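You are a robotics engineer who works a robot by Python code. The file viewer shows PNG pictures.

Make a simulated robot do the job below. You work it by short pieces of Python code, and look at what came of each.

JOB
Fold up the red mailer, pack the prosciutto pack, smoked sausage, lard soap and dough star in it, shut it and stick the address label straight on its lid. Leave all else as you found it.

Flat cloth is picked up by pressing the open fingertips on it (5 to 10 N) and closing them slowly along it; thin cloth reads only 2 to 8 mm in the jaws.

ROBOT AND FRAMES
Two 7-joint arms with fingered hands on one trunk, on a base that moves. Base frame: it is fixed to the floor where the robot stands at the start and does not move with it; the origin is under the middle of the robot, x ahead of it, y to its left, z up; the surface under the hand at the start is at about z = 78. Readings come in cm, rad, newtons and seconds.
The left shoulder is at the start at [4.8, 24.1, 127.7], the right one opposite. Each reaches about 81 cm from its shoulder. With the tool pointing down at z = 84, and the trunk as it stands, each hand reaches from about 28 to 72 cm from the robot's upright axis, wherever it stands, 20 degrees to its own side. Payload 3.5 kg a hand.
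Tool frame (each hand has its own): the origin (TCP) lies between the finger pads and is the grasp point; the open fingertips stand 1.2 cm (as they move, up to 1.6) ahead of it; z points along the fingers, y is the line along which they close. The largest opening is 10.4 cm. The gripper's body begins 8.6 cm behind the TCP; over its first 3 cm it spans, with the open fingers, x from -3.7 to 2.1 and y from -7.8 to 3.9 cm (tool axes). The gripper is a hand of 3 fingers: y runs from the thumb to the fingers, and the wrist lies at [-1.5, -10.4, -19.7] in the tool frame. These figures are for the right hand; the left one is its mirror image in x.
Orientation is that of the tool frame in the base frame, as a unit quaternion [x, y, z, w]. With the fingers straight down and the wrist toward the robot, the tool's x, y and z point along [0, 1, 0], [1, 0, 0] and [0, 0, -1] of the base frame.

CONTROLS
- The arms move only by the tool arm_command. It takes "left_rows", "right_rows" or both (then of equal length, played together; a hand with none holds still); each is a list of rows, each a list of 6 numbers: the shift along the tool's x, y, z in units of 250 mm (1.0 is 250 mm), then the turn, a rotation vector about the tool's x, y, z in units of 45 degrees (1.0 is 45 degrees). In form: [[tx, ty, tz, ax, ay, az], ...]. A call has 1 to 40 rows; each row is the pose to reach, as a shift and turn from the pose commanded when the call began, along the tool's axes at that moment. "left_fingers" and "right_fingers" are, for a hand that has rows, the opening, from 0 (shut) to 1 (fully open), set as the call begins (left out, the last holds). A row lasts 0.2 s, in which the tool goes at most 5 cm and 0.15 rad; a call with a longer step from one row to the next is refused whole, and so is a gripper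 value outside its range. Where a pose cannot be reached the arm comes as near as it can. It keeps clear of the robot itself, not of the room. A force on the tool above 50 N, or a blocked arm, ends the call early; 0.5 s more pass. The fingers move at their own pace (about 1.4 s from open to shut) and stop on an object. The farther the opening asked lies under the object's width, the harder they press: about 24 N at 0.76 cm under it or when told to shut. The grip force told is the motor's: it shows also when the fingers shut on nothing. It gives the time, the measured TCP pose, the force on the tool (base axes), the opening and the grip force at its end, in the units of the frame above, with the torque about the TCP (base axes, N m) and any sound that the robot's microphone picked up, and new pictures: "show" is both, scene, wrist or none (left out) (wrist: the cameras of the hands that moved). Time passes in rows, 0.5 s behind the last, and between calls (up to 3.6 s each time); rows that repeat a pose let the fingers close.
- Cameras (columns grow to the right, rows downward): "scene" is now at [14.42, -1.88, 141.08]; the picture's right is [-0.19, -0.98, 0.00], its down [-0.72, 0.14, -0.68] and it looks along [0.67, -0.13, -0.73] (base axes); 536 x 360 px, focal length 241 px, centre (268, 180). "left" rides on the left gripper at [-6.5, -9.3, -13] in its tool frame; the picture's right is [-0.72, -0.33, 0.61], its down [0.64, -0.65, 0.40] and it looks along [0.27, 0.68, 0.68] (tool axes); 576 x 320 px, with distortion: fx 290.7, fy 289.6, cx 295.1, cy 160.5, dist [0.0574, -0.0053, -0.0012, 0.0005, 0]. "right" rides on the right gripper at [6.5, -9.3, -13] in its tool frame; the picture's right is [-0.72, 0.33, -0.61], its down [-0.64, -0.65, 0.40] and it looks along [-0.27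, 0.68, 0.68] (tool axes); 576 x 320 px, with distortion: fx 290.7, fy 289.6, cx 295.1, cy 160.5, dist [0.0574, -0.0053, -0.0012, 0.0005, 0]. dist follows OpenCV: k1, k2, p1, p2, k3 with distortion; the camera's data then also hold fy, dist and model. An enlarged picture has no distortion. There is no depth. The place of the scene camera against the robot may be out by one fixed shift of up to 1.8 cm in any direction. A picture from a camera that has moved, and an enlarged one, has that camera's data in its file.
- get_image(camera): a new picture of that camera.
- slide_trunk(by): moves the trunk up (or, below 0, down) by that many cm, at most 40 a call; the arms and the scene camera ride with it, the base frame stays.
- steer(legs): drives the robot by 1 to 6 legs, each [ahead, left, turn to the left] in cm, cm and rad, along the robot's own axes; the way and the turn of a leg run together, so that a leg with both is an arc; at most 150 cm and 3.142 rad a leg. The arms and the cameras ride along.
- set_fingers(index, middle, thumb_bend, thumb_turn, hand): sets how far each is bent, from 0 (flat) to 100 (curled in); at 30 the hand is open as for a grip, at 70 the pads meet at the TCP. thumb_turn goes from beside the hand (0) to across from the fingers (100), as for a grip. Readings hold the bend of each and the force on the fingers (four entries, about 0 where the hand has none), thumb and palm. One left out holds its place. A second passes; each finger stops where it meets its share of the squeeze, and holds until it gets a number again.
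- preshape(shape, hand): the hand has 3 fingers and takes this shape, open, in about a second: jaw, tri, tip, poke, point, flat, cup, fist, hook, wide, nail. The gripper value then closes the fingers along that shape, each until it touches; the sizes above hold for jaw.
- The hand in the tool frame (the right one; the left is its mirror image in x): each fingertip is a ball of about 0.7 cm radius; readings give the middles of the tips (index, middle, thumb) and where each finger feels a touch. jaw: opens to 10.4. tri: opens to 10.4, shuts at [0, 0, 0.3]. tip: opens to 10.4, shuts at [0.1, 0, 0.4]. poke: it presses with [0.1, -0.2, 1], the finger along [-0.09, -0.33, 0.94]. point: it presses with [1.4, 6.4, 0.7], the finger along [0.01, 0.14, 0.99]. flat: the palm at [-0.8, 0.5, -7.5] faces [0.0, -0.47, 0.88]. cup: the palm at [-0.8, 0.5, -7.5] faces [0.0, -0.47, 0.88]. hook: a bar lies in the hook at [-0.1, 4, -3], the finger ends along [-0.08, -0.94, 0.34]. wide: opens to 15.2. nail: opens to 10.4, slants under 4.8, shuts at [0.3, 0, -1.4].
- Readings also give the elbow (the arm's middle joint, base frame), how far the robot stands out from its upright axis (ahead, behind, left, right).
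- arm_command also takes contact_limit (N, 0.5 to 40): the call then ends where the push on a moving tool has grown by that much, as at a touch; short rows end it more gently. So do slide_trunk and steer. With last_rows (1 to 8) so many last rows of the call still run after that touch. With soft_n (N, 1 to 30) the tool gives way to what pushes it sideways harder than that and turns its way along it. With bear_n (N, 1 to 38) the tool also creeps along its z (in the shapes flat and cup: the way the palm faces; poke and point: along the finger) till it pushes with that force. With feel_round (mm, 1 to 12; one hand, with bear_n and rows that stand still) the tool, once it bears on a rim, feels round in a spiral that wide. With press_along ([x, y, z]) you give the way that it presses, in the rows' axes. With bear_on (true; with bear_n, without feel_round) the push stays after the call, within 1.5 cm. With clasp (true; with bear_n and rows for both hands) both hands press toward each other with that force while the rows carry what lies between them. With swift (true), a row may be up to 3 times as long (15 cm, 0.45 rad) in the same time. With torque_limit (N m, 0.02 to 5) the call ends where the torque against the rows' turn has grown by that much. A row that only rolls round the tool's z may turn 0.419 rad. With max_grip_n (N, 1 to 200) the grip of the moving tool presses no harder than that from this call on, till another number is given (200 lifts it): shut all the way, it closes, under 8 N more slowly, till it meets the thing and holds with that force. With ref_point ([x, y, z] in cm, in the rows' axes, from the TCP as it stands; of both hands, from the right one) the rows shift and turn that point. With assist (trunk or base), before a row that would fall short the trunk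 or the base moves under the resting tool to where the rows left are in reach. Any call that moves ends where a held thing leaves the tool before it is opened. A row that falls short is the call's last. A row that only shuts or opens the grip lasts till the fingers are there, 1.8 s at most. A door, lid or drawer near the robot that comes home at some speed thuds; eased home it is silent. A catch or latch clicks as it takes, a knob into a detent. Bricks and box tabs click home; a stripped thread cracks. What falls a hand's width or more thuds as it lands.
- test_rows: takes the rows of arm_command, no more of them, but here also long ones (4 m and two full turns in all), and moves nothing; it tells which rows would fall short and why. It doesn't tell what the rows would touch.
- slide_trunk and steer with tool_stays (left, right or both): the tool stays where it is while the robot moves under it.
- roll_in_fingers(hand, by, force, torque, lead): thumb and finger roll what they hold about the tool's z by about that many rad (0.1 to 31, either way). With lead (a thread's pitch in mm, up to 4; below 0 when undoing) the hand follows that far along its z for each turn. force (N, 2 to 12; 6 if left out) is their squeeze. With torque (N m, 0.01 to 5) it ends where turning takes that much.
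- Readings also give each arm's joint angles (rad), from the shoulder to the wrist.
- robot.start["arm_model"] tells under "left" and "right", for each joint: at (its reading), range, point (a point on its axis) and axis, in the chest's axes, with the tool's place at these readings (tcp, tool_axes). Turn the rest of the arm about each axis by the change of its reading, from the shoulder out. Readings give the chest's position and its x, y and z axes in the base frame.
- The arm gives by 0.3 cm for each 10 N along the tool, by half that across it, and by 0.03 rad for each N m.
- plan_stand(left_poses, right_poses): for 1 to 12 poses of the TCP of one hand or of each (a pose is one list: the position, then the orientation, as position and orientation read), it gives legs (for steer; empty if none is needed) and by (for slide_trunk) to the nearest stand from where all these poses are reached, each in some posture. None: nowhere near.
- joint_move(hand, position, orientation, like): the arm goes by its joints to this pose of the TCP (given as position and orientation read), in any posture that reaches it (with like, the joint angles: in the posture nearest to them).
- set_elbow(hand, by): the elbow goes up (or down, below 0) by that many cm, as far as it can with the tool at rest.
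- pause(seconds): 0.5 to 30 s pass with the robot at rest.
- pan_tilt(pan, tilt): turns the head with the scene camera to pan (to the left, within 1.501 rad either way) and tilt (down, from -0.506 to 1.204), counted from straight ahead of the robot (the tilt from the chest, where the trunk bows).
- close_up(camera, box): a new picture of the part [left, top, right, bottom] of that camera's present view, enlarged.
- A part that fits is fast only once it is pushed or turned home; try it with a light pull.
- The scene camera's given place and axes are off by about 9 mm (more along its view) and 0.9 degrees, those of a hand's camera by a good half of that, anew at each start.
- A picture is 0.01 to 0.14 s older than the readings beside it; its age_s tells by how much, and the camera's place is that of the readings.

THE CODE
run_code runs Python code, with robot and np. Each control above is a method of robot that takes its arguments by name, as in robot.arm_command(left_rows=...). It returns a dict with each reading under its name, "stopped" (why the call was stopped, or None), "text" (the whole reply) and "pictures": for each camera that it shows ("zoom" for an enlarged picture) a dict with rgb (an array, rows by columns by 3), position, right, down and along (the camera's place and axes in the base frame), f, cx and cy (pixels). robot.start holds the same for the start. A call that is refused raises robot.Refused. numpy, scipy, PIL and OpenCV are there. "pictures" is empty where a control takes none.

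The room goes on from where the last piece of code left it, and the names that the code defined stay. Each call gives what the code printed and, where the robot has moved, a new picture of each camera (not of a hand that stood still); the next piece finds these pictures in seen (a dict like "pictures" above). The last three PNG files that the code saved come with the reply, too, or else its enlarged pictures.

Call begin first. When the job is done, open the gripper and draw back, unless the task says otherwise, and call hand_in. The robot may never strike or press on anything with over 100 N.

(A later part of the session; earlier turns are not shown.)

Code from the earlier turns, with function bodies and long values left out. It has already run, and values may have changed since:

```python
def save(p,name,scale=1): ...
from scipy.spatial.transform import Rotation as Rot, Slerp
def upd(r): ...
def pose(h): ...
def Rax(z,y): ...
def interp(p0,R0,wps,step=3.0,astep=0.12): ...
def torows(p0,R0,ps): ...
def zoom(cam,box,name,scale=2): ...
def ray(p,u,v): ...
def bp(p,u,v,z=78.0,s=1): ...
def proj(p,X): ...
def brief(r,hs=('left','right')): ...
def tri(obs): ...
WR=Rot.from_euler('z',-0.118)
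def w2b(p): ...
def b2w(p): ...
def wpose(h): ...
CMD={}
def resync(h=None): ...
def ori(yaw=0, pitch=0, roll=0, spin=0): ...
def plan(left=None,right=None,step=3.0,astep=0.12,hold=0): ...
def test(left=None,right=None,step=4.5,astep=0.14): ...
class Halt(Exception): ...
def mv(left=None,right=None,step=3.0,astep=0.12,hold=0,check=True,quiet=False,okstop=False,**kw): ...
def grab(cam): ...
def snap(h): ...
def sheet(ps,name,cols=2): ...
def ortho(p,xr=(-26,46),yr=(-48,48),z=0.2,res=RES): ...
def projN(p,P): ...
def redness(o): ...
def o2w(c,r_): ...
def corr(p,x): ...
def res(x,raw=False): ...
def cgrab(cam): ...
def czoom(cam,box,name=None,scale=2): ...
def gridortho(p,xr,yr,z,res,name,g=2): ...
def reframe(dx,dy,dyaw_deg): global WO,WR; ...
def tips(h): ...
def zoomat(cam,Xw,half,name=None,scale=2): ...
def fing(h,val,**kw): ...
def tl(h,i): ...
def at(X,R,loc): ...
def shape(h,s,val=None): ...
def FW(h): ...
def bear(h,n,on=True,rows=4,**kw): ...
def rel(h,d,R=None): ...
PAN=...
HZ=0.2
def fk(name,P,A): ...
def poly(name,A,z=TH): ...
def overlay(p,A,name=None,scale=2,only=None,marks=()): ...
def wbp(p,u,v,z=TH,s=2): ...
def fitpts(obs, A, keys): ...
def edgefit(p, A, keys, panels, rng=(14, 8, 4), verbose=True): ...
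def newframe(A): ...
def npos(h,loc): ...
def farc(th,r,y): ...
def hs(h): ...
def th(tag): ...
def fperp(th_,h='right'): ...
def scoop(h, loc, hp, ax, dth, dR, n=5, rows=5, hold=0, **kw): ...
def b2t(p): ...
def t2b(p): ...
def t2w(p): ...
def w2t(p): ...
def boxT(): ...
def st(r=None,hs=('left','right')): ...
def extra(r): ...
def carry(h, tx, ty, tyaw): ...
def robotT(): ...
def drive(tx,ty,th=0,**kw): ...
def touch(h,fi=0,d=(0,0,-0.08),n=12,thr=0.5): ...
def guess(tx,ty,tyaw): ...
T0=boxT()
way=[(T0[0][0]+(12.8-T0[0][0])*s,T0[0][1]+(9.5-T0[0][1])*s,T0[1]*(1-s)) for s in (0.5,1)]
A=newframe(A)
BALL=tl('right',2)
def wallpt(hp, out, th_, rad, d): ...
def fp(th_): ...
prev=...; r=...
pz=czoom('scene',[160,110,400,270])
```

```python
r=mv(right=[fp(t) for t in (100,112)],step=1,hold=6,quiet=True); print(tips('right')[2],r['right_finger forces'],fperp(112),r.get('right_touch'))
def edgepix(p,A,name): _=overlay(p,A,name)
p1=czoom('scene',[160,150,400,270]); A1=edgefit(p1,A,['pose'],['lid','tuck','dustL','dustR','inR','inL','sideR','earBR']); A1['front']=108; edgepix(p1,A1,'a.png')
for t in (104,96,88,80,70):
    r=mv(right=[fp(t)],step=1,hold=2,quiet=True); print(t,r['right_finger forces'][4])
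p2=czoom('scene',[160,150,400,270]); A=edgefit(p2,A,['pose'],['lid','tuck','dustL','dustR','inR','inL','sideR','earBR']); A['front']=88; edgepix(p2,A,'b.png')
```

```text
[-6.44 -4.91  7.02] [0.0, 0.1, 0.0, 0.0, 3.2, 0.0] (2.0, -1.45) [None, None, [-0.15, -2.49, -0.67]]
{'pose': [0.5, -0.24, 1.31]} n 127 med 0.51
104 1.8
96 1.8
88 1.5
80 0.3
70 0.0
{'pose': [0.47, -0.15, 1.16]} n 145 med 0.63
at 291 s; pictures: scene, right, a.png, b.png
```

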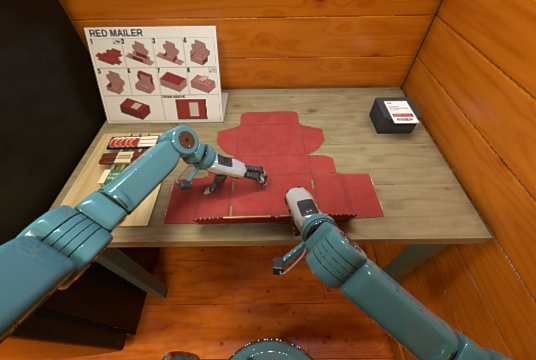

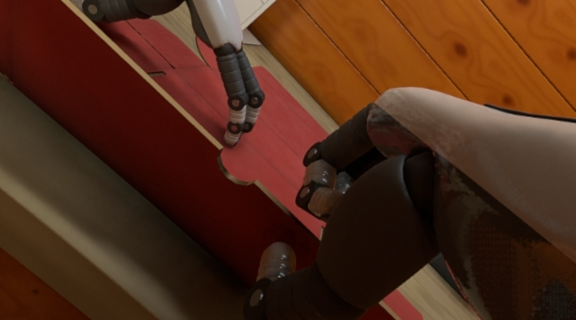

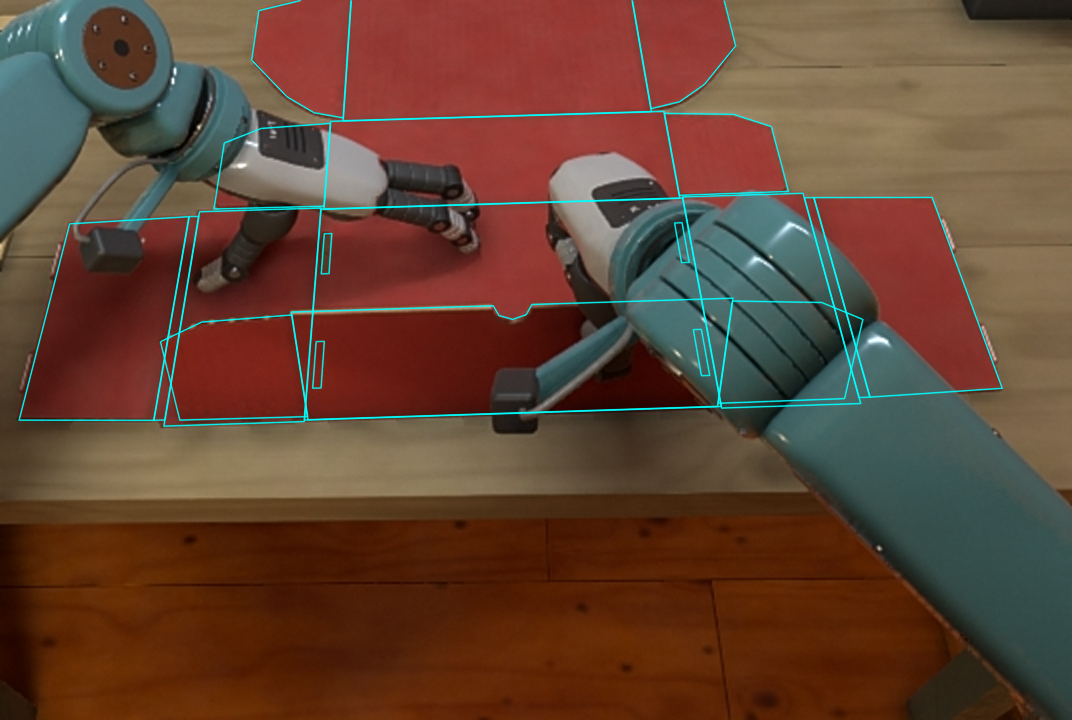

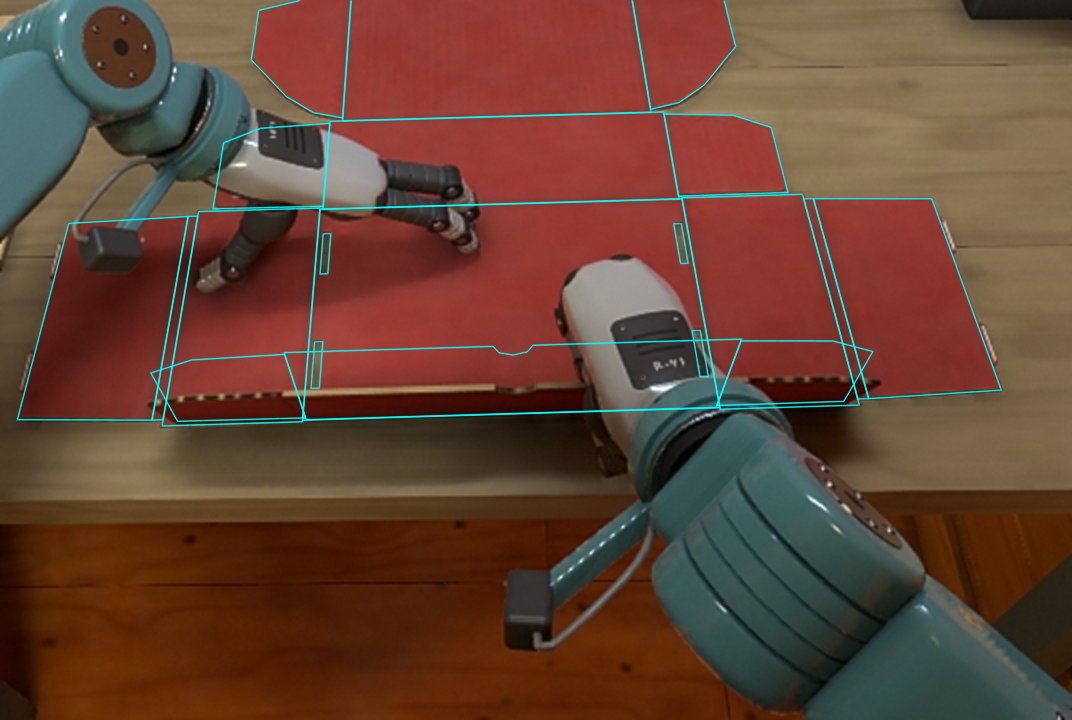

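```python
A=fitpts([(p2,'front',(-16,12.05),281,397),(p2,'front',(-16,1.05),495,386)],A,['front'])
A=newframe(A); resync('right')
r=mv(right=[fp(t) for t in (80,90,100,110,118,127)],step=1,hold=6,quiet=True); print(tips('right')[2],r['right_finger forces'],fperp(127),r.get('right_touch'))
p1=czoom('scene',[160,150,400,270]); A1=edgefit(p1,A,['pose'],['lid','tuck','dustL','dustR','inR','inL','sideR','earBR']); A1['front']=125; edgepix(p1,A1,'a.png')
r=mv(right=[fp(t) for t in (118,110,100,90,80,72)],step=1,quiet=True)
p2=czoom('scene',[160,150,400,270]); A=edgefit(p2,A,['pose'],['lid','tuck','dustL','dustR','inR','inL','sideR','earBR']); A['front']=88; edgepix(p2,A,'b.png')
```

```text
{'front': 71.61} res [ 0.5 -2.3 -0.2  2.3]
[-4.56 -5.01  6.24] [0.1, 0.0, 0.0, 0.0, 3.6, 0.1] (3.03, -1.53) [None, None, [-0.11, -2.38, -0.62]]
{'pose': [-0.03, 0.05, -0.04]} n 109 med 0.67
{'pose': [0.01, -0.02, 0.05]} n 140 med 0.56
at 297 s; pictures: scene, right, a.png, b.png
```

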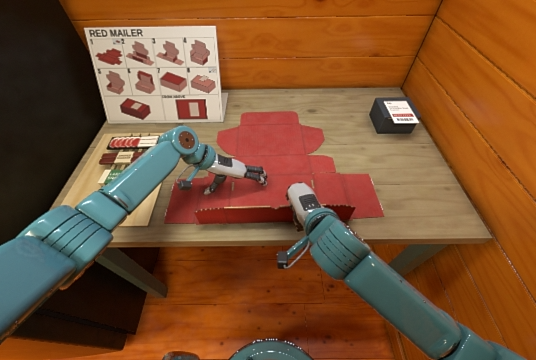

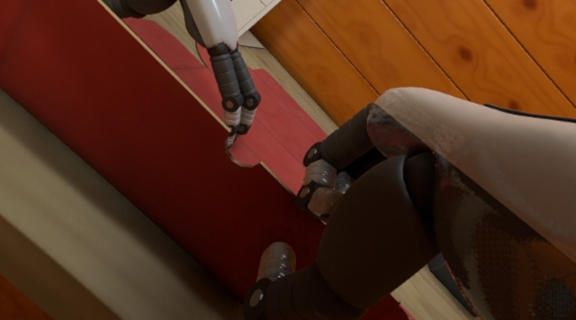

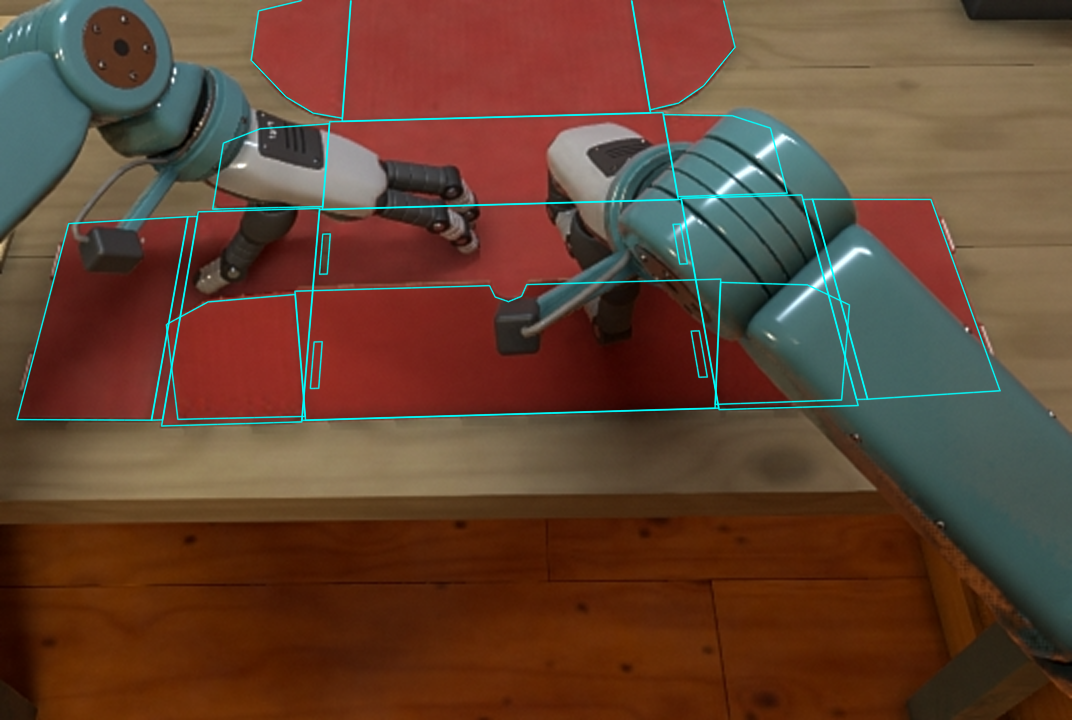

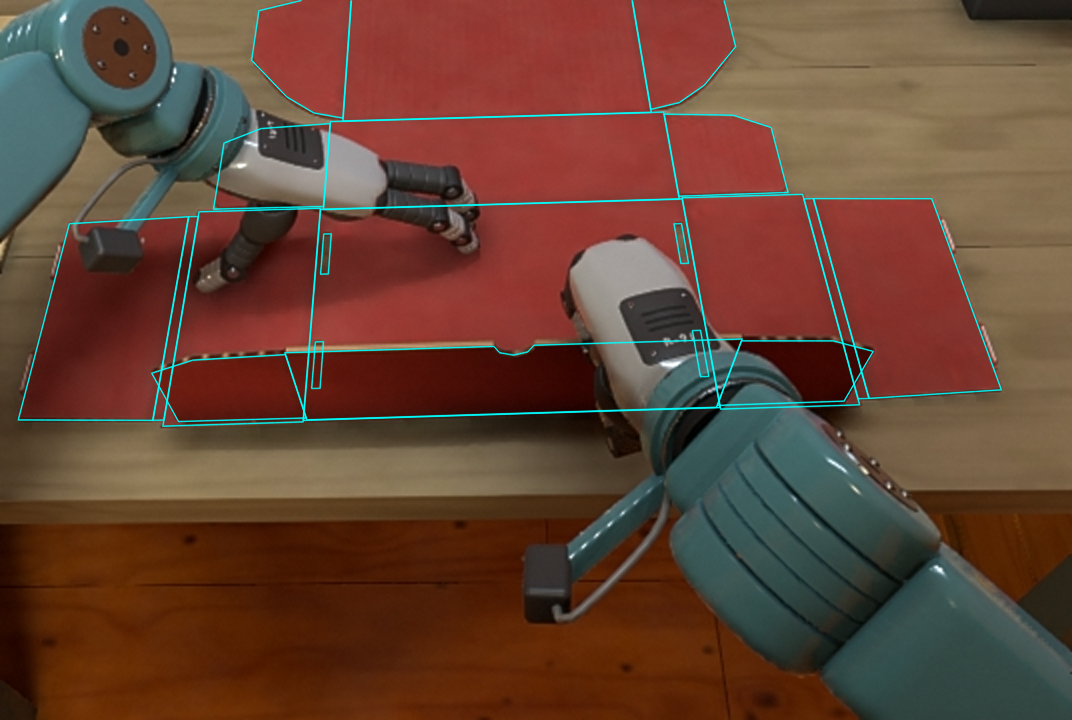

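```python
A['front']=90; A=newframe(A); resync()
mv(left=[rel('left',[0,0,4]),([6,14,12],ori(-30,0))],right=[rel('right',[-1,0,5]),([-9,-5,15],ori(0,0))])
shape('right','jaw',0.55); hs('right')
shape('left','hook'); r=upd(robot.pause(seconds=1)); hs('left')
def bpose(p,R): return [float(v) for v in np.r_[w2b(p),(WR*R).as_quat()]]
HK=tl('left',0)
lp=[bpose(*at([40.5,3,1.5],ori(-15,-5),HK)),bpose(*at([25,3,22],ori(-15,0),HK))]
rp=[bpose([-8,-4,6.5],ori(0,0)),bpose([-11,-4,6],ori(0,25))]
r=robot.plan_stand(left_poses=lp,right_poses=rp); print(r['text']); print(robotT(),boxT())
```

```text
t 300.4 stopped: None
  l [ 6.04 13.96 10.86] dp [ 0.04 -0.04 -1.14] da 1.5 F [ 0.6 -0.6 -0.3] w 15.13 ff [0.1, 0.0, 0.1, 0.0, 0.0, 0.1] elbT [-11.  45.  23.]
  r [-9.15 -4.97 14.85] dp [-0.15  0.03 -0.15] da 0.2 F [-0.2 -0.  -0.2] w 2.35 ff [0.0, 0.1, 0.0, 0.1, 0.0, 0.0] elbT [-17. -16.  17.]
jaw [48.0, 48.0, 49.0, 100.0] [[0.65, 3.61, 0.37], [-1.1, 3.63, 0.41], [-0.02, -3.65, 0.22]] 5.7 [0.0, 0.1, 0.0, 0.0, 0.1, 0.0]
hook [59.0, 53.0, 75.0, 13.0] [[-0.74, 3.43, -1.7], [1.12, 3.62, -1.03], [-4.94, 4.84, -4.2]] 3.99 [0.0, 0.0, 0.1, 0.0, 0.1, 0.0]
legs: [[22.5, 22.5, 0.0], [0.0, 0.0, -1.047]]
by: 0.0
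(array([-39.4 ,  10.79]), np.float64(0.1888191048864958)) (array([13.25,  9.46]), 1.09)
at 306 s; pictures: scene, right, left
```

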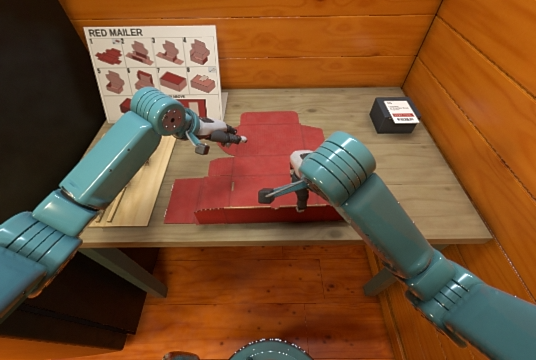

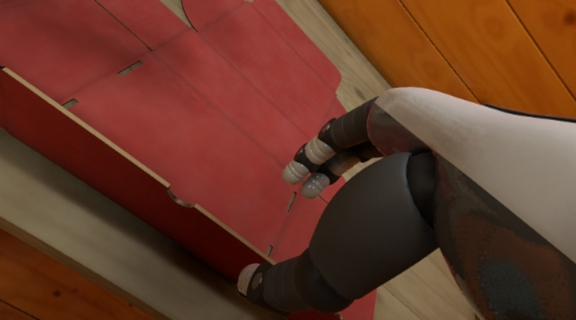

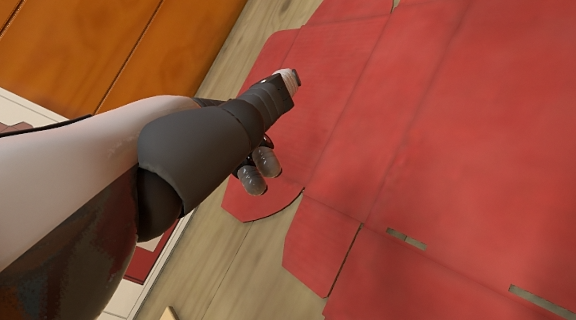

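```python
resync()
drive(-28.5,23,-40)
r=upd(robot.slide_trunk(by=-7,tool_stays='both')); resync(); st(r); print(b2t(r['chest position']),r['chest axes'][0],r['stands out'])
r=upd(robot.pan_tilt(pan=0.4,tilt=0.75))
print(test(left=[at([30,3,10],ori(-15,-5),HK),at([40.5,3,1.8],ori(-15,-5),HK)]))
print(test(right=[([-8,-8,14],ori(0,-10)),([-8,-8,6.5],ori(0,-10)),([-11,-8,6],ori(0,15))]))
```

```text
t 309.7 stopped: None
  l [ 10.9  -14.47  10.92] dp [0. 0. 0.] da 0.0 F [ 0.1 -0.8 -0.6] w 3.99 ff [0.0, 0.0, 0.0, 0.1, 0.0, 0.0] elbT [15. 31. 23.]
  r [-12.83 -19.2   14.82] dp [0. 0. 0.] da 0.0 F [0.4 0.1 0.1] w 5.7 ff [0.0, 0.0, 0.1, 0.1, 0.0, 0.1] elbT [-29. -12.  17.]
robot (array([-28.41,  23.06]), np.float64(-40.147409672323455))
t 313.6 stopped: None
  l [ 10.92 -14.46  10.86] dp [0. 0. 0.] da 0.0 F [-0.2  0.4  0.2] w 3.99 ff [0.1, 0.1, 0.0, 0.0, 0.1, 0.0] elbT [18. 30. 18.]
  r [-12.85 -19.12  14.94] dp [0. 0. 0.] da 0.0 F [-0.2  0.2  0.5] w 5.7 ff [0.0, 0.0, 0.1, 0.1, 0.0, 0.0] elbT [-24. -25.  23.]
[-23.17  18.69  36.11] [0.6303, -0.7537, -0.1858] [66.0, 24.0, 42.0, 40.6]
every row is in reach
every row is in reach
at 315 s; pictures: scene, right, left
```

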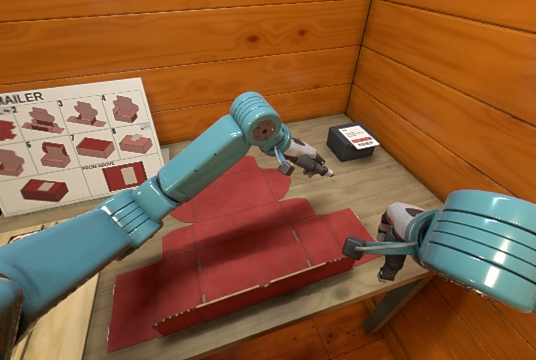

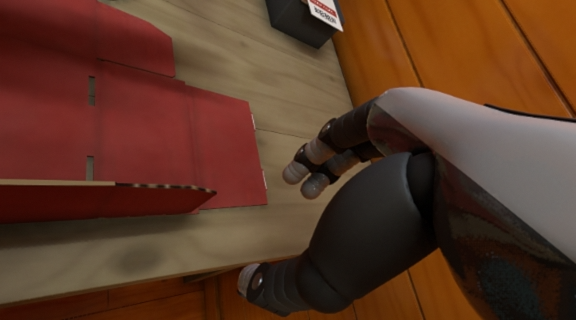

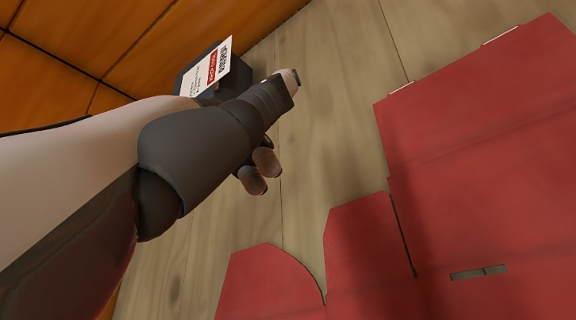

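```python
mv(left=[at([30,3,10],ori(-15,-5),HK),at([41,3,7],ori(-15,-5),HK)])
mv(right=[([-8,-8,13],ori(0,-10))])
pl_=cgrab('left'); pr_=cgrab('right'); ps=cgrab('scene')
sheet([overlay(pl_,A,scale=1.5),overlay(pr_,A,scale=1.5),overlay(ps,A,scale=1.5)],'a.png')
```

```text
t 317.9 stopped: None
  l [37.79  4.71  5.73] dp [0.04 0.07 0.12] da 0.4 F [ 0.   0.  -0.8] w 3.99 ff [0.0, 0.0, 0.1, 0.0, 0.0, 0.0] elbT [21. 35. 22.]
t 319.6 stopped: None
  r [-7.94 -7.91 12.99] dp [ 0.06  0.09 -0.01] da 0.3 F [-0.3  0.6  0.1] w 5.7 ff [0.0, 0.0, 0.0, 0.1, 0.0, 0.1] elbT [-17. -22.  26.]
at 320 s; pictures: scene, right, left, a.png
```

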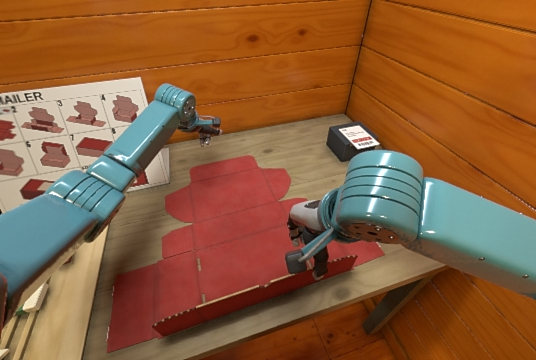

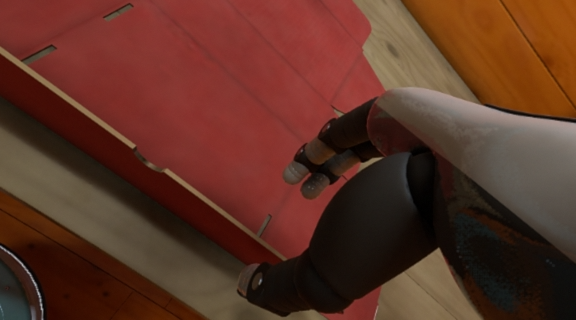

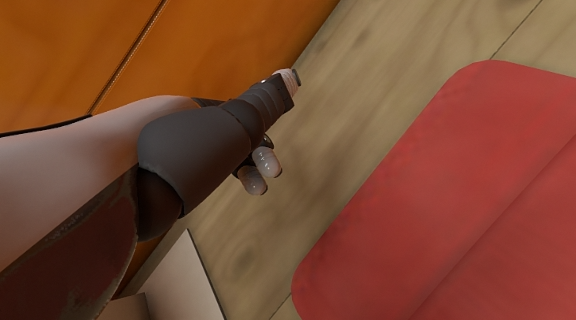

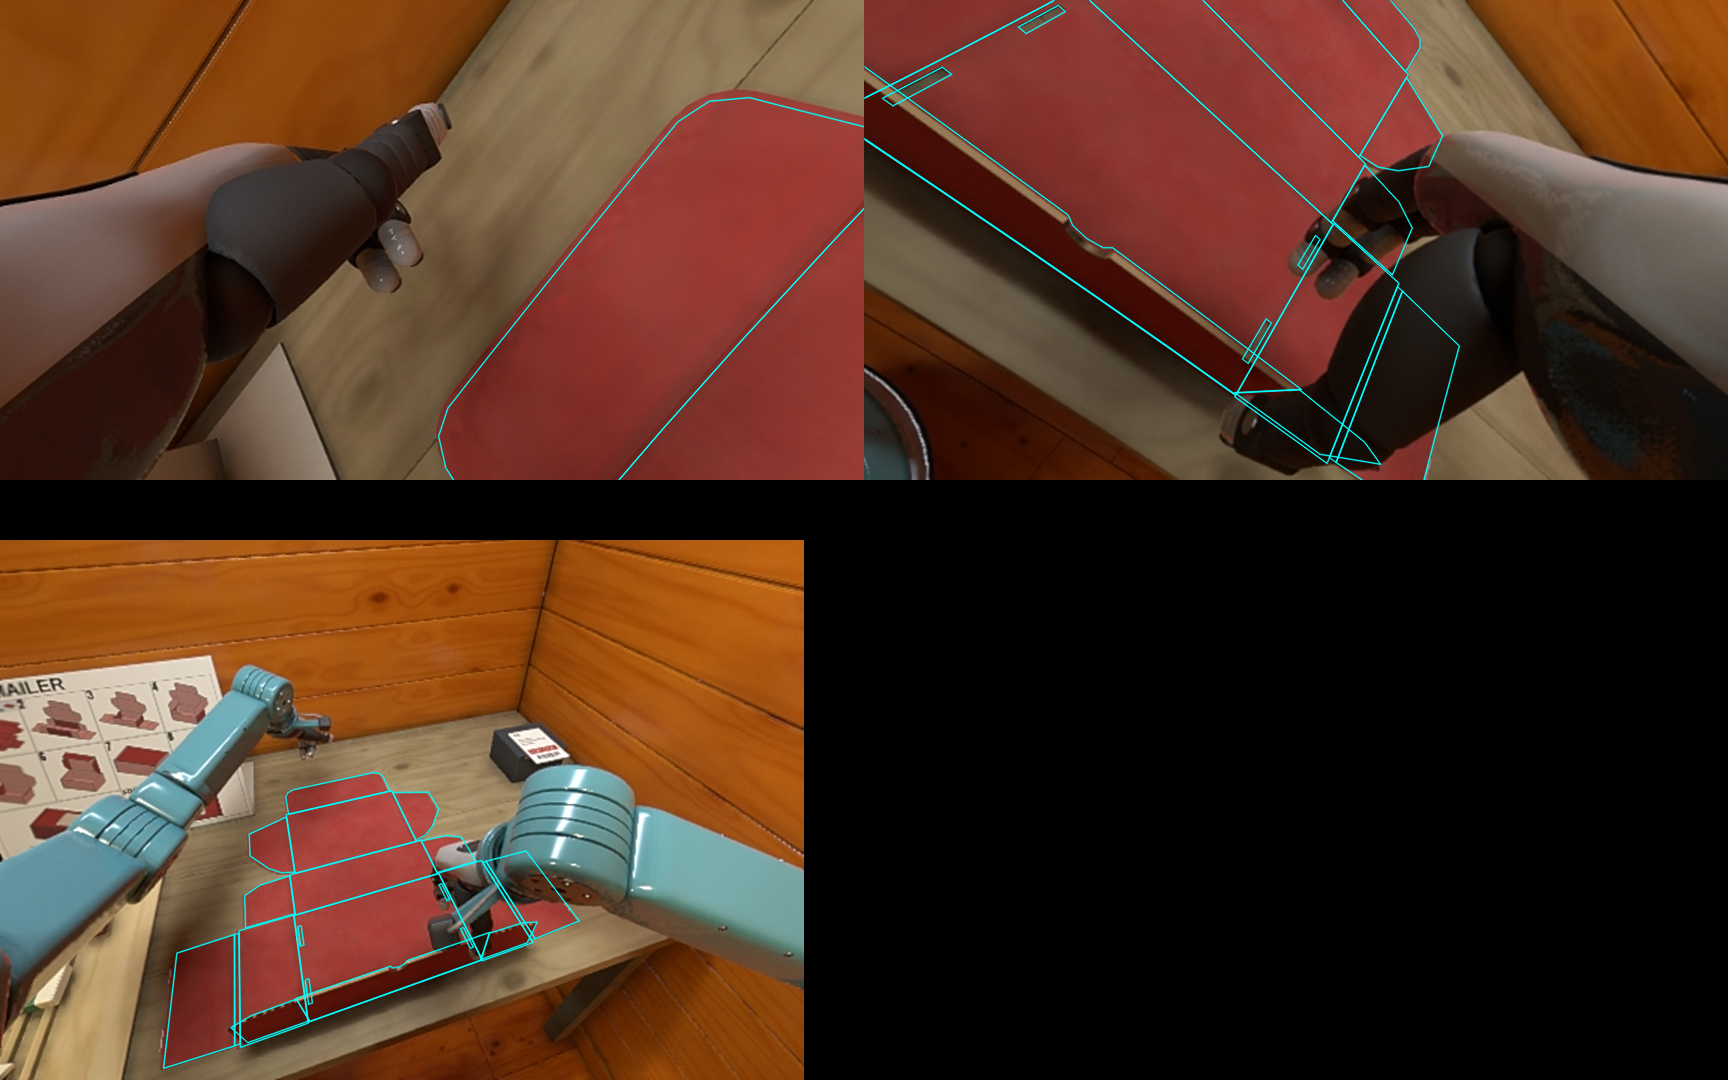

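```python
mv(left=[at([41,3,1.9],ori(-15,-5),HK)],step=1.5); print(tips('left'))
mv(right=[([-7.9,-8,6.6],ori(0,-8))],step=2)
r=fing('right',0.0,max_grip_n=14); r=upd(robot.pause(seconds=1)); st(r,('right',)); print(tips('right'))
resync('right')
def lean(a0,a1,n=6):
    resync('right'); p,R=CMD['right']; hp=np.array([-8.0,p[1],0.1]); w=[]
    for k in range(1,5):
        Q=Rot.from_euler('y',-(a1-a0)*k/4,degrees=True); w.append((hp+Q.apply(p-hp),Q*R))
    d=hp-w[1][0]; d/=np.linalg.norm(d)
    return mv(right=w,hold=3,bear_n=n,press_along=[float(v) for v in R.inv().apply(d)])
r=lean(0,16)
sheet([overlay(cgrab('left'),A,scale=1.5),overlay(cgrab('scene'),A,scale=1.5)],'a.png')
```

```text
t 320.8 stopped: None
  l [37.65  4.66  0.54] dp [-0.1   0.03  0.03] da 0.3 F [0.3 0.2 0.8] w 3.99 ff [0.0, 0.0, 0.1, 0.0, 0.1, 0.1] elbT [20. 34. 20.]
[[40.91  3.03  1.93]
 [41.51  4.8   1.25]
 [41.4  -1.45  4.28]]
t 322.0 stopped: None
  r [-7.95 -8.14  6.54] dp [-0.05 -0.14 -0.06] da 0.2 F [-0.1 -1.1 -0.9] w 5.7 ff [0.1, 0.0, 0.1, 0.0, 0.0, 0.0] elbT [-20. -22.  22.]
t 326.0 stopped: None
  r [-7.95 -8.14  6.56] dp [-0.05 -0.14 -0.04] da 0.2 F [-0.4 -0.9 -0.4] w 0.01 ff [9.9, 2.7, 0.0, 0.0, 12.3, 0.0] elbT [-20. -22.  22.]
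[[-7.79 -7.78  6.15]
 [-7.75 -9.36  6.24]
 [-9.05 -8.25  6.4 ]]
t 327.5 stopped: None
  r [-9.64 -8.01  6.33] dp [-0.01  0.02  0.24] da 0.2 F [-0.5  1.3  8. ] w 0.01 ff [12.3, 3.1, 0.1, 0.0, 13.7, 0.0] elbT [-25. -23.  20.]
at 328 s; pictures: scene, right, left, a.png
```

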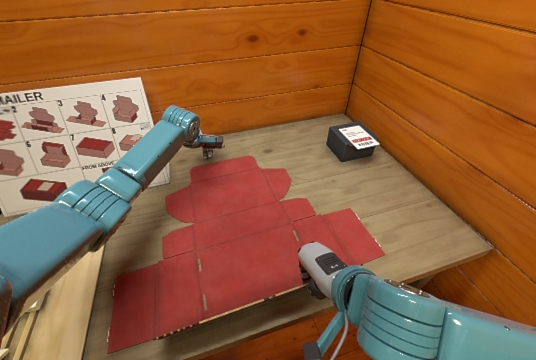

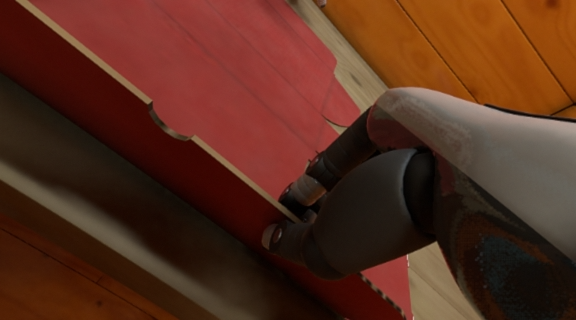

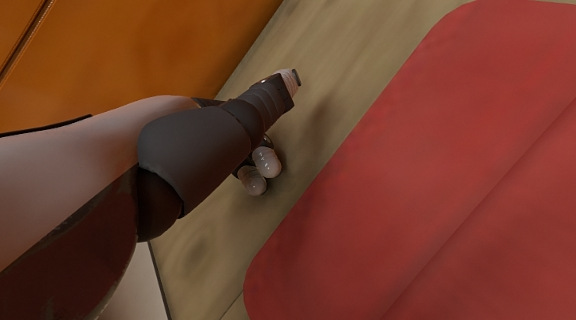

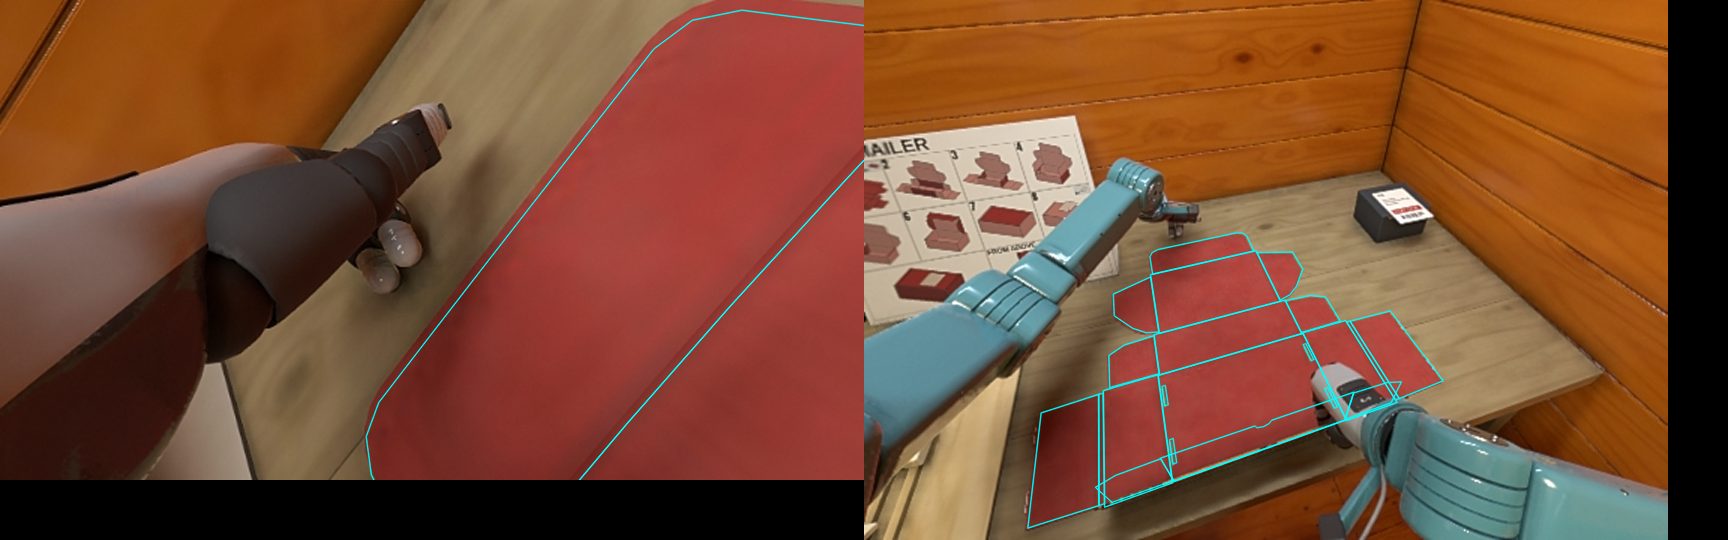

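```python
r=upd(robot.pause(seconds=3)); print(FW('right'),WR.inv().apply(r['right_wrist_torque']))
print(test(right=[([-11.2,-8,5.6],ori(0,22))]))
r=lean(16,30,5)
r=upd(robot.pause(seconds=3)); print(FW('right'),WR.inv().apply(r['right_wrist_torque']))
sheet([overlay(cgrab('left'),A,scale=1.5),overlay(cgrab('scene'),A,scale=1.5)],'a.png')
```

```text
[-1.31  1.92  6.3 ] [-0.05 -0.01  0.01]
every row is in reach
t 332.4 stopped: None
  r [-11.13  -7.99   5.63] dp [-0.    0.01  0.12] da 0.4 F [-0.2  0.9  3.9] w 0.05 ff [10.4, 3.4, 0.0, 0.0, 11.9, 0.0] elbT [-30. -23.  17.]
[-1.47  0.99  6.  ] [ 0.03 -0.02 -0.01]
at 335 s; pictures: scene, right, a.png
```

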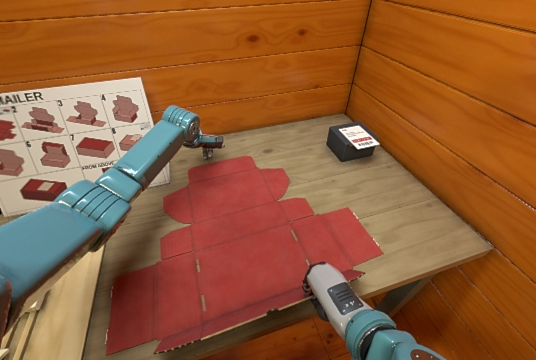

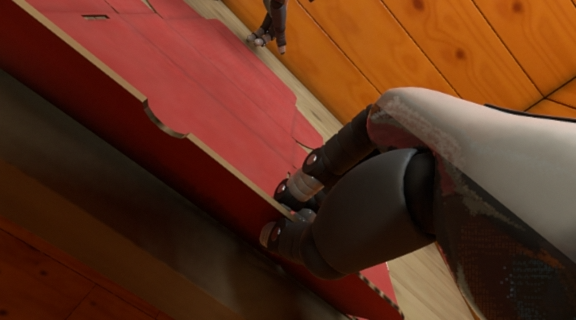

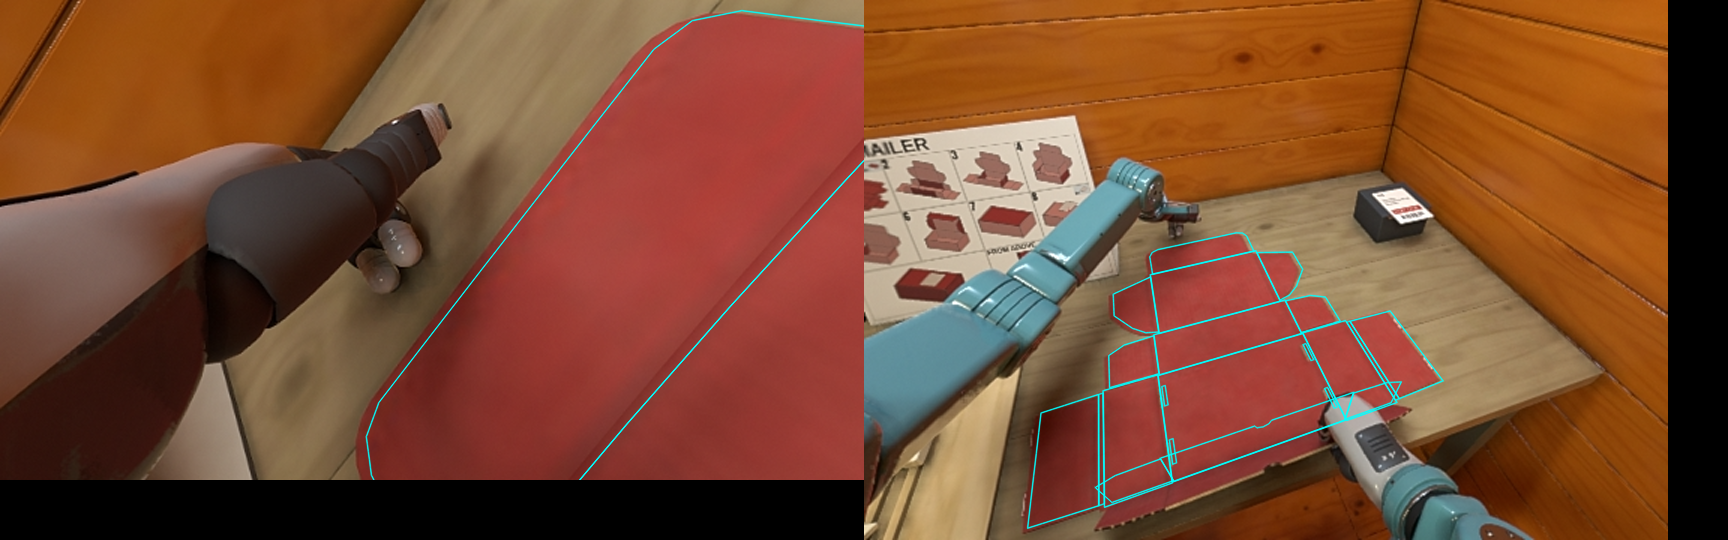

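```python
def lean(a0,a1,n=6,kr=1.0):
    resync('right'); p,R=CMD['right']; hp=np.array([-8.0,p[1],0.1]); w=[]
    for k in range(1,5):
        Q=Rot.from_euler('y',-(a1-a0)*k/4,degrees=True); w.append((hp+Q.apply(p-hp),Rot.from_euler('y',-(a1-a0)*k/4*kr,degrees=True)*R))
    d=hp-w[1][0]; d/=np.linalg.norm(d)
    return mv(right=w,hold=3,bear_n=n,press_along=[float(v) for v in R.inv().apply(d)])
r=lean(30,44,3,0.7)
r=upd(robot.pause(seconds=3)); print(FW('right'),WR.inv().apply(r['right_wrist_torque']))
sheet([overlay(cgrab('left'),A,scale=1.5),overlay(cgrab('scene'),A,scale=1.5)],'a.png')
```

```text
t 337.1 stopped: None
  r [-12.35  -7.94   4.52] dp [-0.01  0.01  0.14] da 0.1 F [-1.   0.5  4.6] w 0.0 ff [10.3, 4.6, 0.1, 0.0, 12.0, 0.0] elbT [-35. -23.  15.]
[-1.38  1.1   3.5 ] [ 0.01 -0.07 -0.01]
at 340 s; pictures: scene, right, a.png
```

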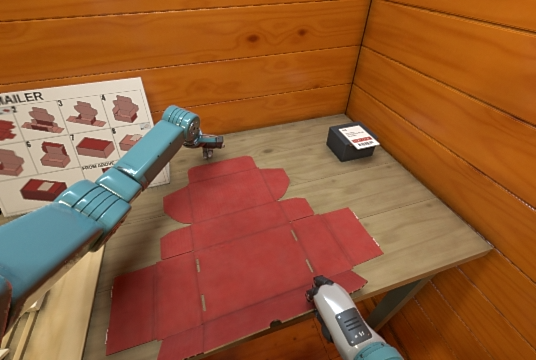

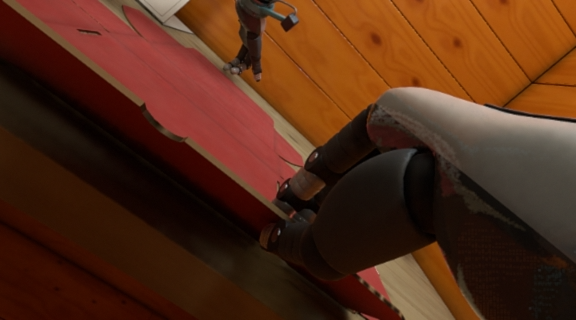

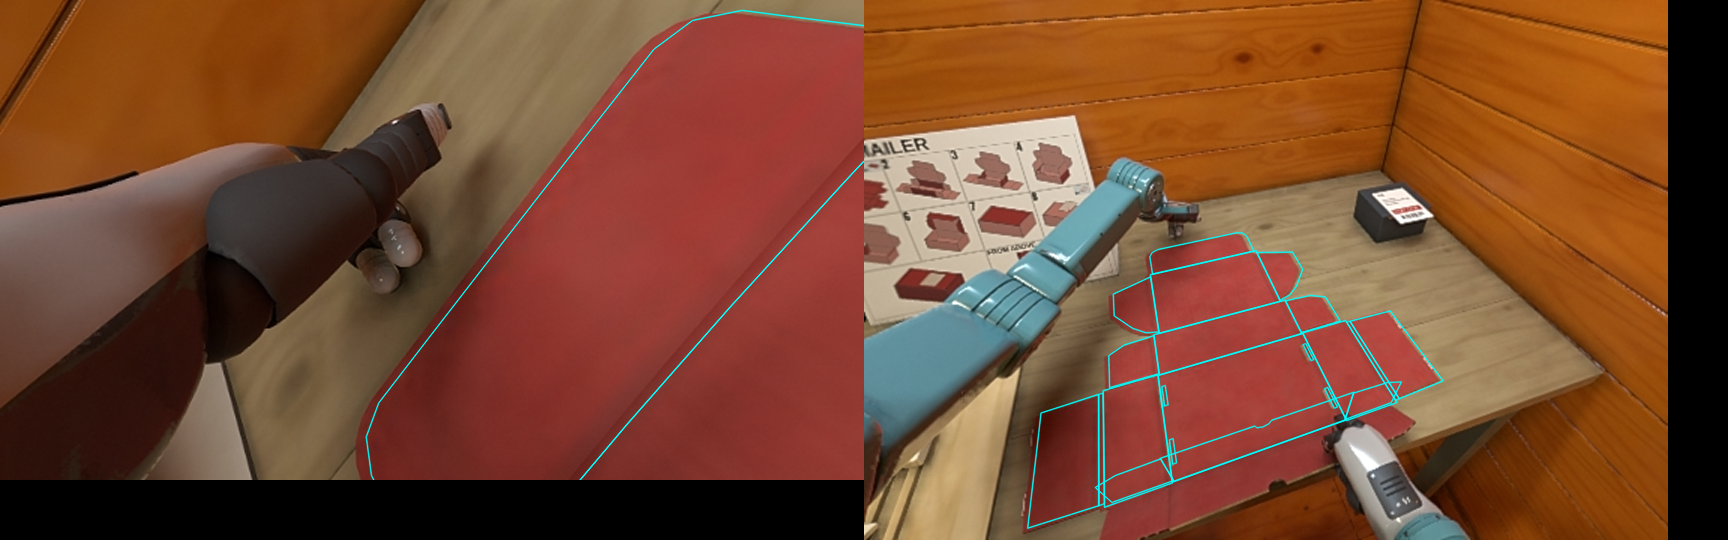

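```python
def lean(a0,a1,n=6,kr=1.0,vert=False):
    resync('right'); p,R=CMD['right']; hp=np.array([-8.0,p[1],0.1]); w=[]
    for k in range(1,7):
        Q=Rot.from_euler('y',-(a1-a0)*k/6,degrees=True); w.append((hp+Q.apply(p-hp),Rot.from_euler('y',-(a1-a0)*k/6*kr,degrees=True)*R))
    d=hp-w[2][0]; d/=np.linalg.norm(d)
    if vert: d=np.array([0,0,-1.])
    return mv(right=w,hold=3,bear_n=n,press_along=[float(v) for v in R.inv().apply(d)])
print(test(right=[([-8,-8,6.4],ori(0,0)),([-4.2,-8,5.2],ori(0,-28))]))
r=lean(44,20,5,0.7)
r=lean(20,0,10,0.8)
r=lean(0,-18,13,0.8,True); 
r=lean(-18,-36,12,0.8,True); print(tips('right'))
ps=cgrab('scene'); A['front']=124; _=overlay(ps,A,'a.png')
```

```text
every row is in reach
t 342.0 stopped: None
  r [-9.91 -8.04  5.57] dp [-0.05 -0.01  0.16] da 0.3 F [-3.2 -0.8  5.2] w 0.0 ff [9.6, 4.0, 0.0, 0.0, 13.1, 0.1] elbT [-27. -23.  18.]
t 344.1 stopped: None
  r [-8.01 -7.98  6.  ] dp [-0.05 -0.01  0.32] da 0.2 F [-3.2 -0.9 10.8] w 0.0 ff [11.1, 2.7, 0.0, 0.1, 13.7, 0.1] elbT [-22. -22.  20.]
t 346.1 stopped: None
  r [-5.97 -8.04  5.99] dp [-0.01 -0.    0.35] da 0.4 F [-0.8 -0.3 11.8] w 0.01 ff [10.9, 1.9, 0.0, 0.1, 14.3, 0.0] elbT [-17. -19.  22.]
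t 348.1 stopped: None
  r [-4.24 -8.05  5.45] dp [0.02 0.   0.34] da 0.4 F [ 1.1  0.3 11.3] w 0.02 ff [9.7, 1.8, 0.1, 0.0, 14.5, 0.0] elbT [-13. -15.  24.]
[[-4.32 -7.35  5.19]
 [-4.19 -9.14  5.13]
 [-5.39 -7.95  5.76]]
at 348 s; pictures: scene, right, a.png
```

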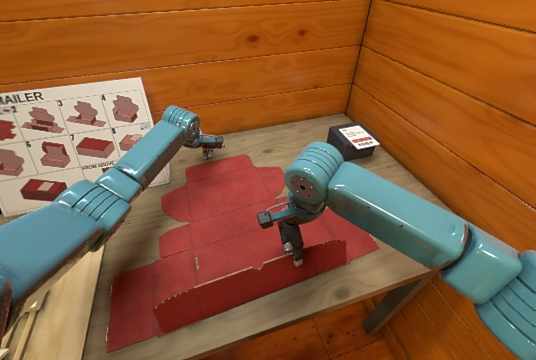

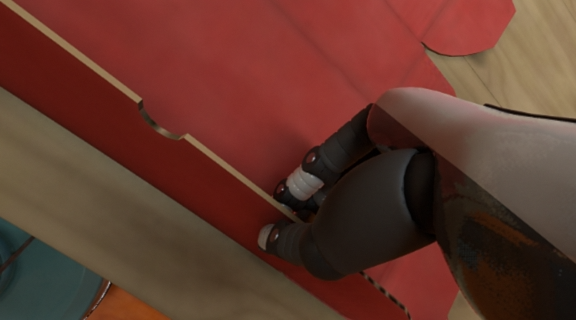

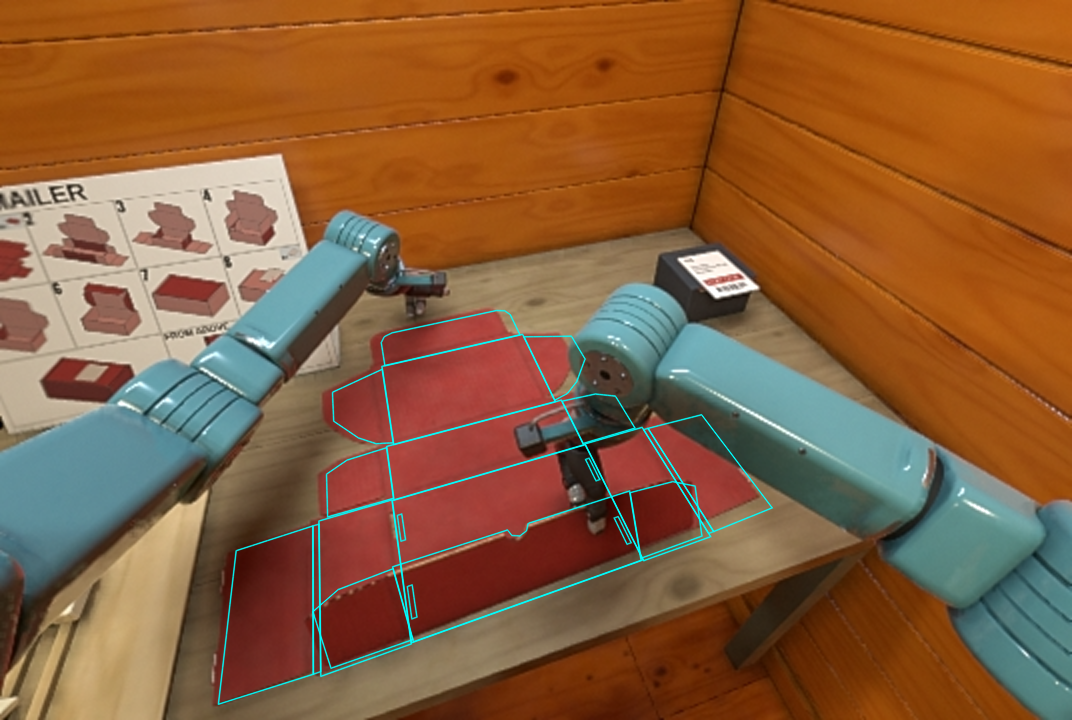

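```python
r=lean(-36,0,3,0.8); print(tips('right'))
mv(left=[rel('left',[0,0,6])],quiet=True)
resync('right'); mv(right=[rel('right',[0,0,0.3])],quiet=True)
print(test(right=[rel('right',[-9.3,0,0]),rel('right',[-9.3,0,-1.2])]))
mv(right=[rel('right',[-9.0,0,0])],step=1.0)
ps=cgrab('scene'); A['front']=90; A['pose']=(-9,0.3,1)
A=edgefit(ps,A,['pose'],['lid','tuck','dustL','dustR','inL','sideL','earBL','earBR','inR'],rng=(10,6,3)); _=overlay(ps,A,'a.png')
```

```text
t 350.3 stopped: None
  r [-7.93 -8.06  6.09] dp [0.02 0.01 0.17] da 0.4 F [1.1 0.5 5.8] w 0.02 ff [14.4, 2.0, 0.1, 0.1, 14.5, 0.0] elbT [-22. -22.  20.]
[[-7.88 -7.67  5.59]
 [-7.65 -9.13  5.81]
 [-8.98 -8.04  5.78]]
right hand would fall short: row 3, 4 (row 3: the arm would meet the robot's body; short by 2.4 cm and 0.0 rad; the last pose is in reach with the trunk moved by 5.0 cm; with assist the robot looks for a place from which the rows are in reach)
right hand would fall short: row 2 (row 2: the arm would meet the robot's body; short by 2.3 cm and 0.0 rad; the last pose is in reach with the trunk moved by 5.0 cm; with assist the robot looks for a place from which the rows are in reach)
Traceback (most recent call last):
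  File "code56", line 6, in <module>
    mv(right=[rel('right',[-9.0,0,0])],step=1.0)
    ~~^^^^^^^^^^^^^^^^^^^^^^^^^^^^^^^^^^^^^^^^^^
  File "code12", line 49, in mv
    if not t.startswith('every row is in reach'): print(t); raise Halt('not in reach')
                                                            ^^^^^^^^^^^^^^^^^^^^^^^^^^
Halt: not in reach
at 352 s; pictures: scene, right, left
```

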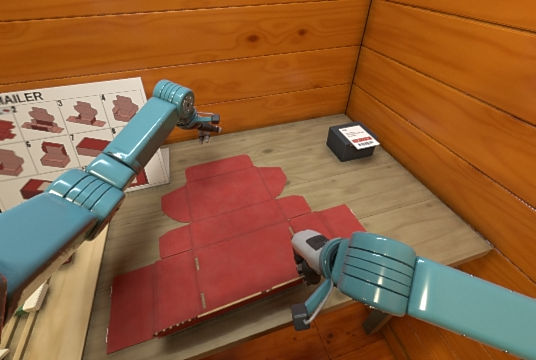

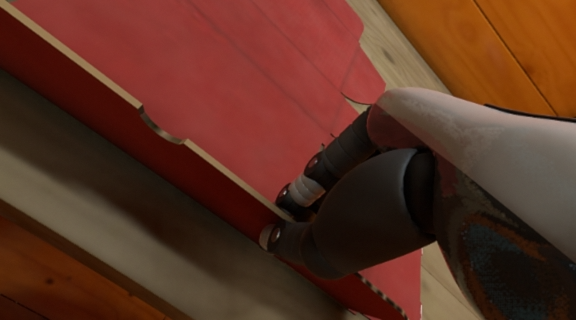

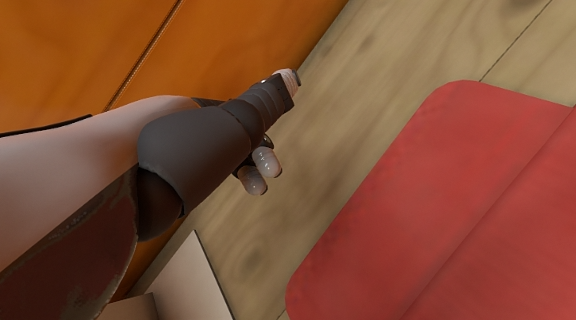

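```python
mv(right=[rel('right',[-4.5,0,0])],left=[rel('left',[-7,0,0])],step=1.0)
p,a=robotT(); drive(p[0]-6.5,p[1],a,tool_stays='both')
mv(right=[rel('right',[-4.5,0,0])],left=[rel('left',[-2,0,0])],step=1.0)
ps=cgrab('scene'); A['front']=90; A['pose']=(-9,0.3,1)
A=edgefit(ps,A,['pose'],['lid','tuck','dustL','dustR','inL','sideL','earBL','earBR','inR'],rng=(10,6,3)); _=overlay(ps,A,'a.png')
```

```text
t 353.7 stopped: None
  l [30.54  4.67  6.61] dp [-0.21  0.03  0.1 ] da 0.5 F [-0.2 -0.3  0.3] w 3.99 ff [0.0, 0.1, 0.0, 0.0, 0.0, 0.1] elbT [19. 39. 19.]
  r [-12.45  -8.03   6.15] dp [-0.01  0.02 -0.24] da 0.4 F [-0.2  0.1 -0.7] w 0.02 ff [11.8, 1.4, 0.0, 0.1, 13.1, 0.0] elbT [-24. -23.  19.]
t 355.7 stopped: None
  l [30.55  4.7   6.61] dp [0. 0. 0.] da 0.0 F [ 0.1 -0.6  0.4] w 3.99 ff [0.0, 0.0, 0.0, 0.1, 0.0, 0.0] elbT [14. 35. 21.]
  r [-12.42  -8.03   6.16] dp [0. 0. 0.] da 0.0 F [ 0.9 -0.1  0. ] w 0.02 ff [12.8, 1.2, 0.1, 0.0, 13.7, 0.0] elbT [-27. -21.  20.]
robot (array([-34.53,  23.39]), np.float64(-40.147409672323455))
t 357.2 stopped: None
  l [28.68  4.8   6.67] dp [0.12 0.11 0.06] da 0.1 F [0.1 0.5 0.1] w 3.99 ff [0.0, 0.1, 0.0, 0.1, 0.0, 0.0] elbT [14. 37. 20.]
  r [-16.93  -7.96   6.2 ] dp [-0.    0.07  0.04] da 0.0 F [0.3 0.3 0.2] w 0.02 ff [12.9, 1.3, 0.1, 0.0, 13.8, 0.0] elbT [-30. -22.  19.]
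{'pose': [-8.09, 0.35, -0.8]} n 198 med 0.49
at 357 s; pictures: scene, right, left, a.png
```

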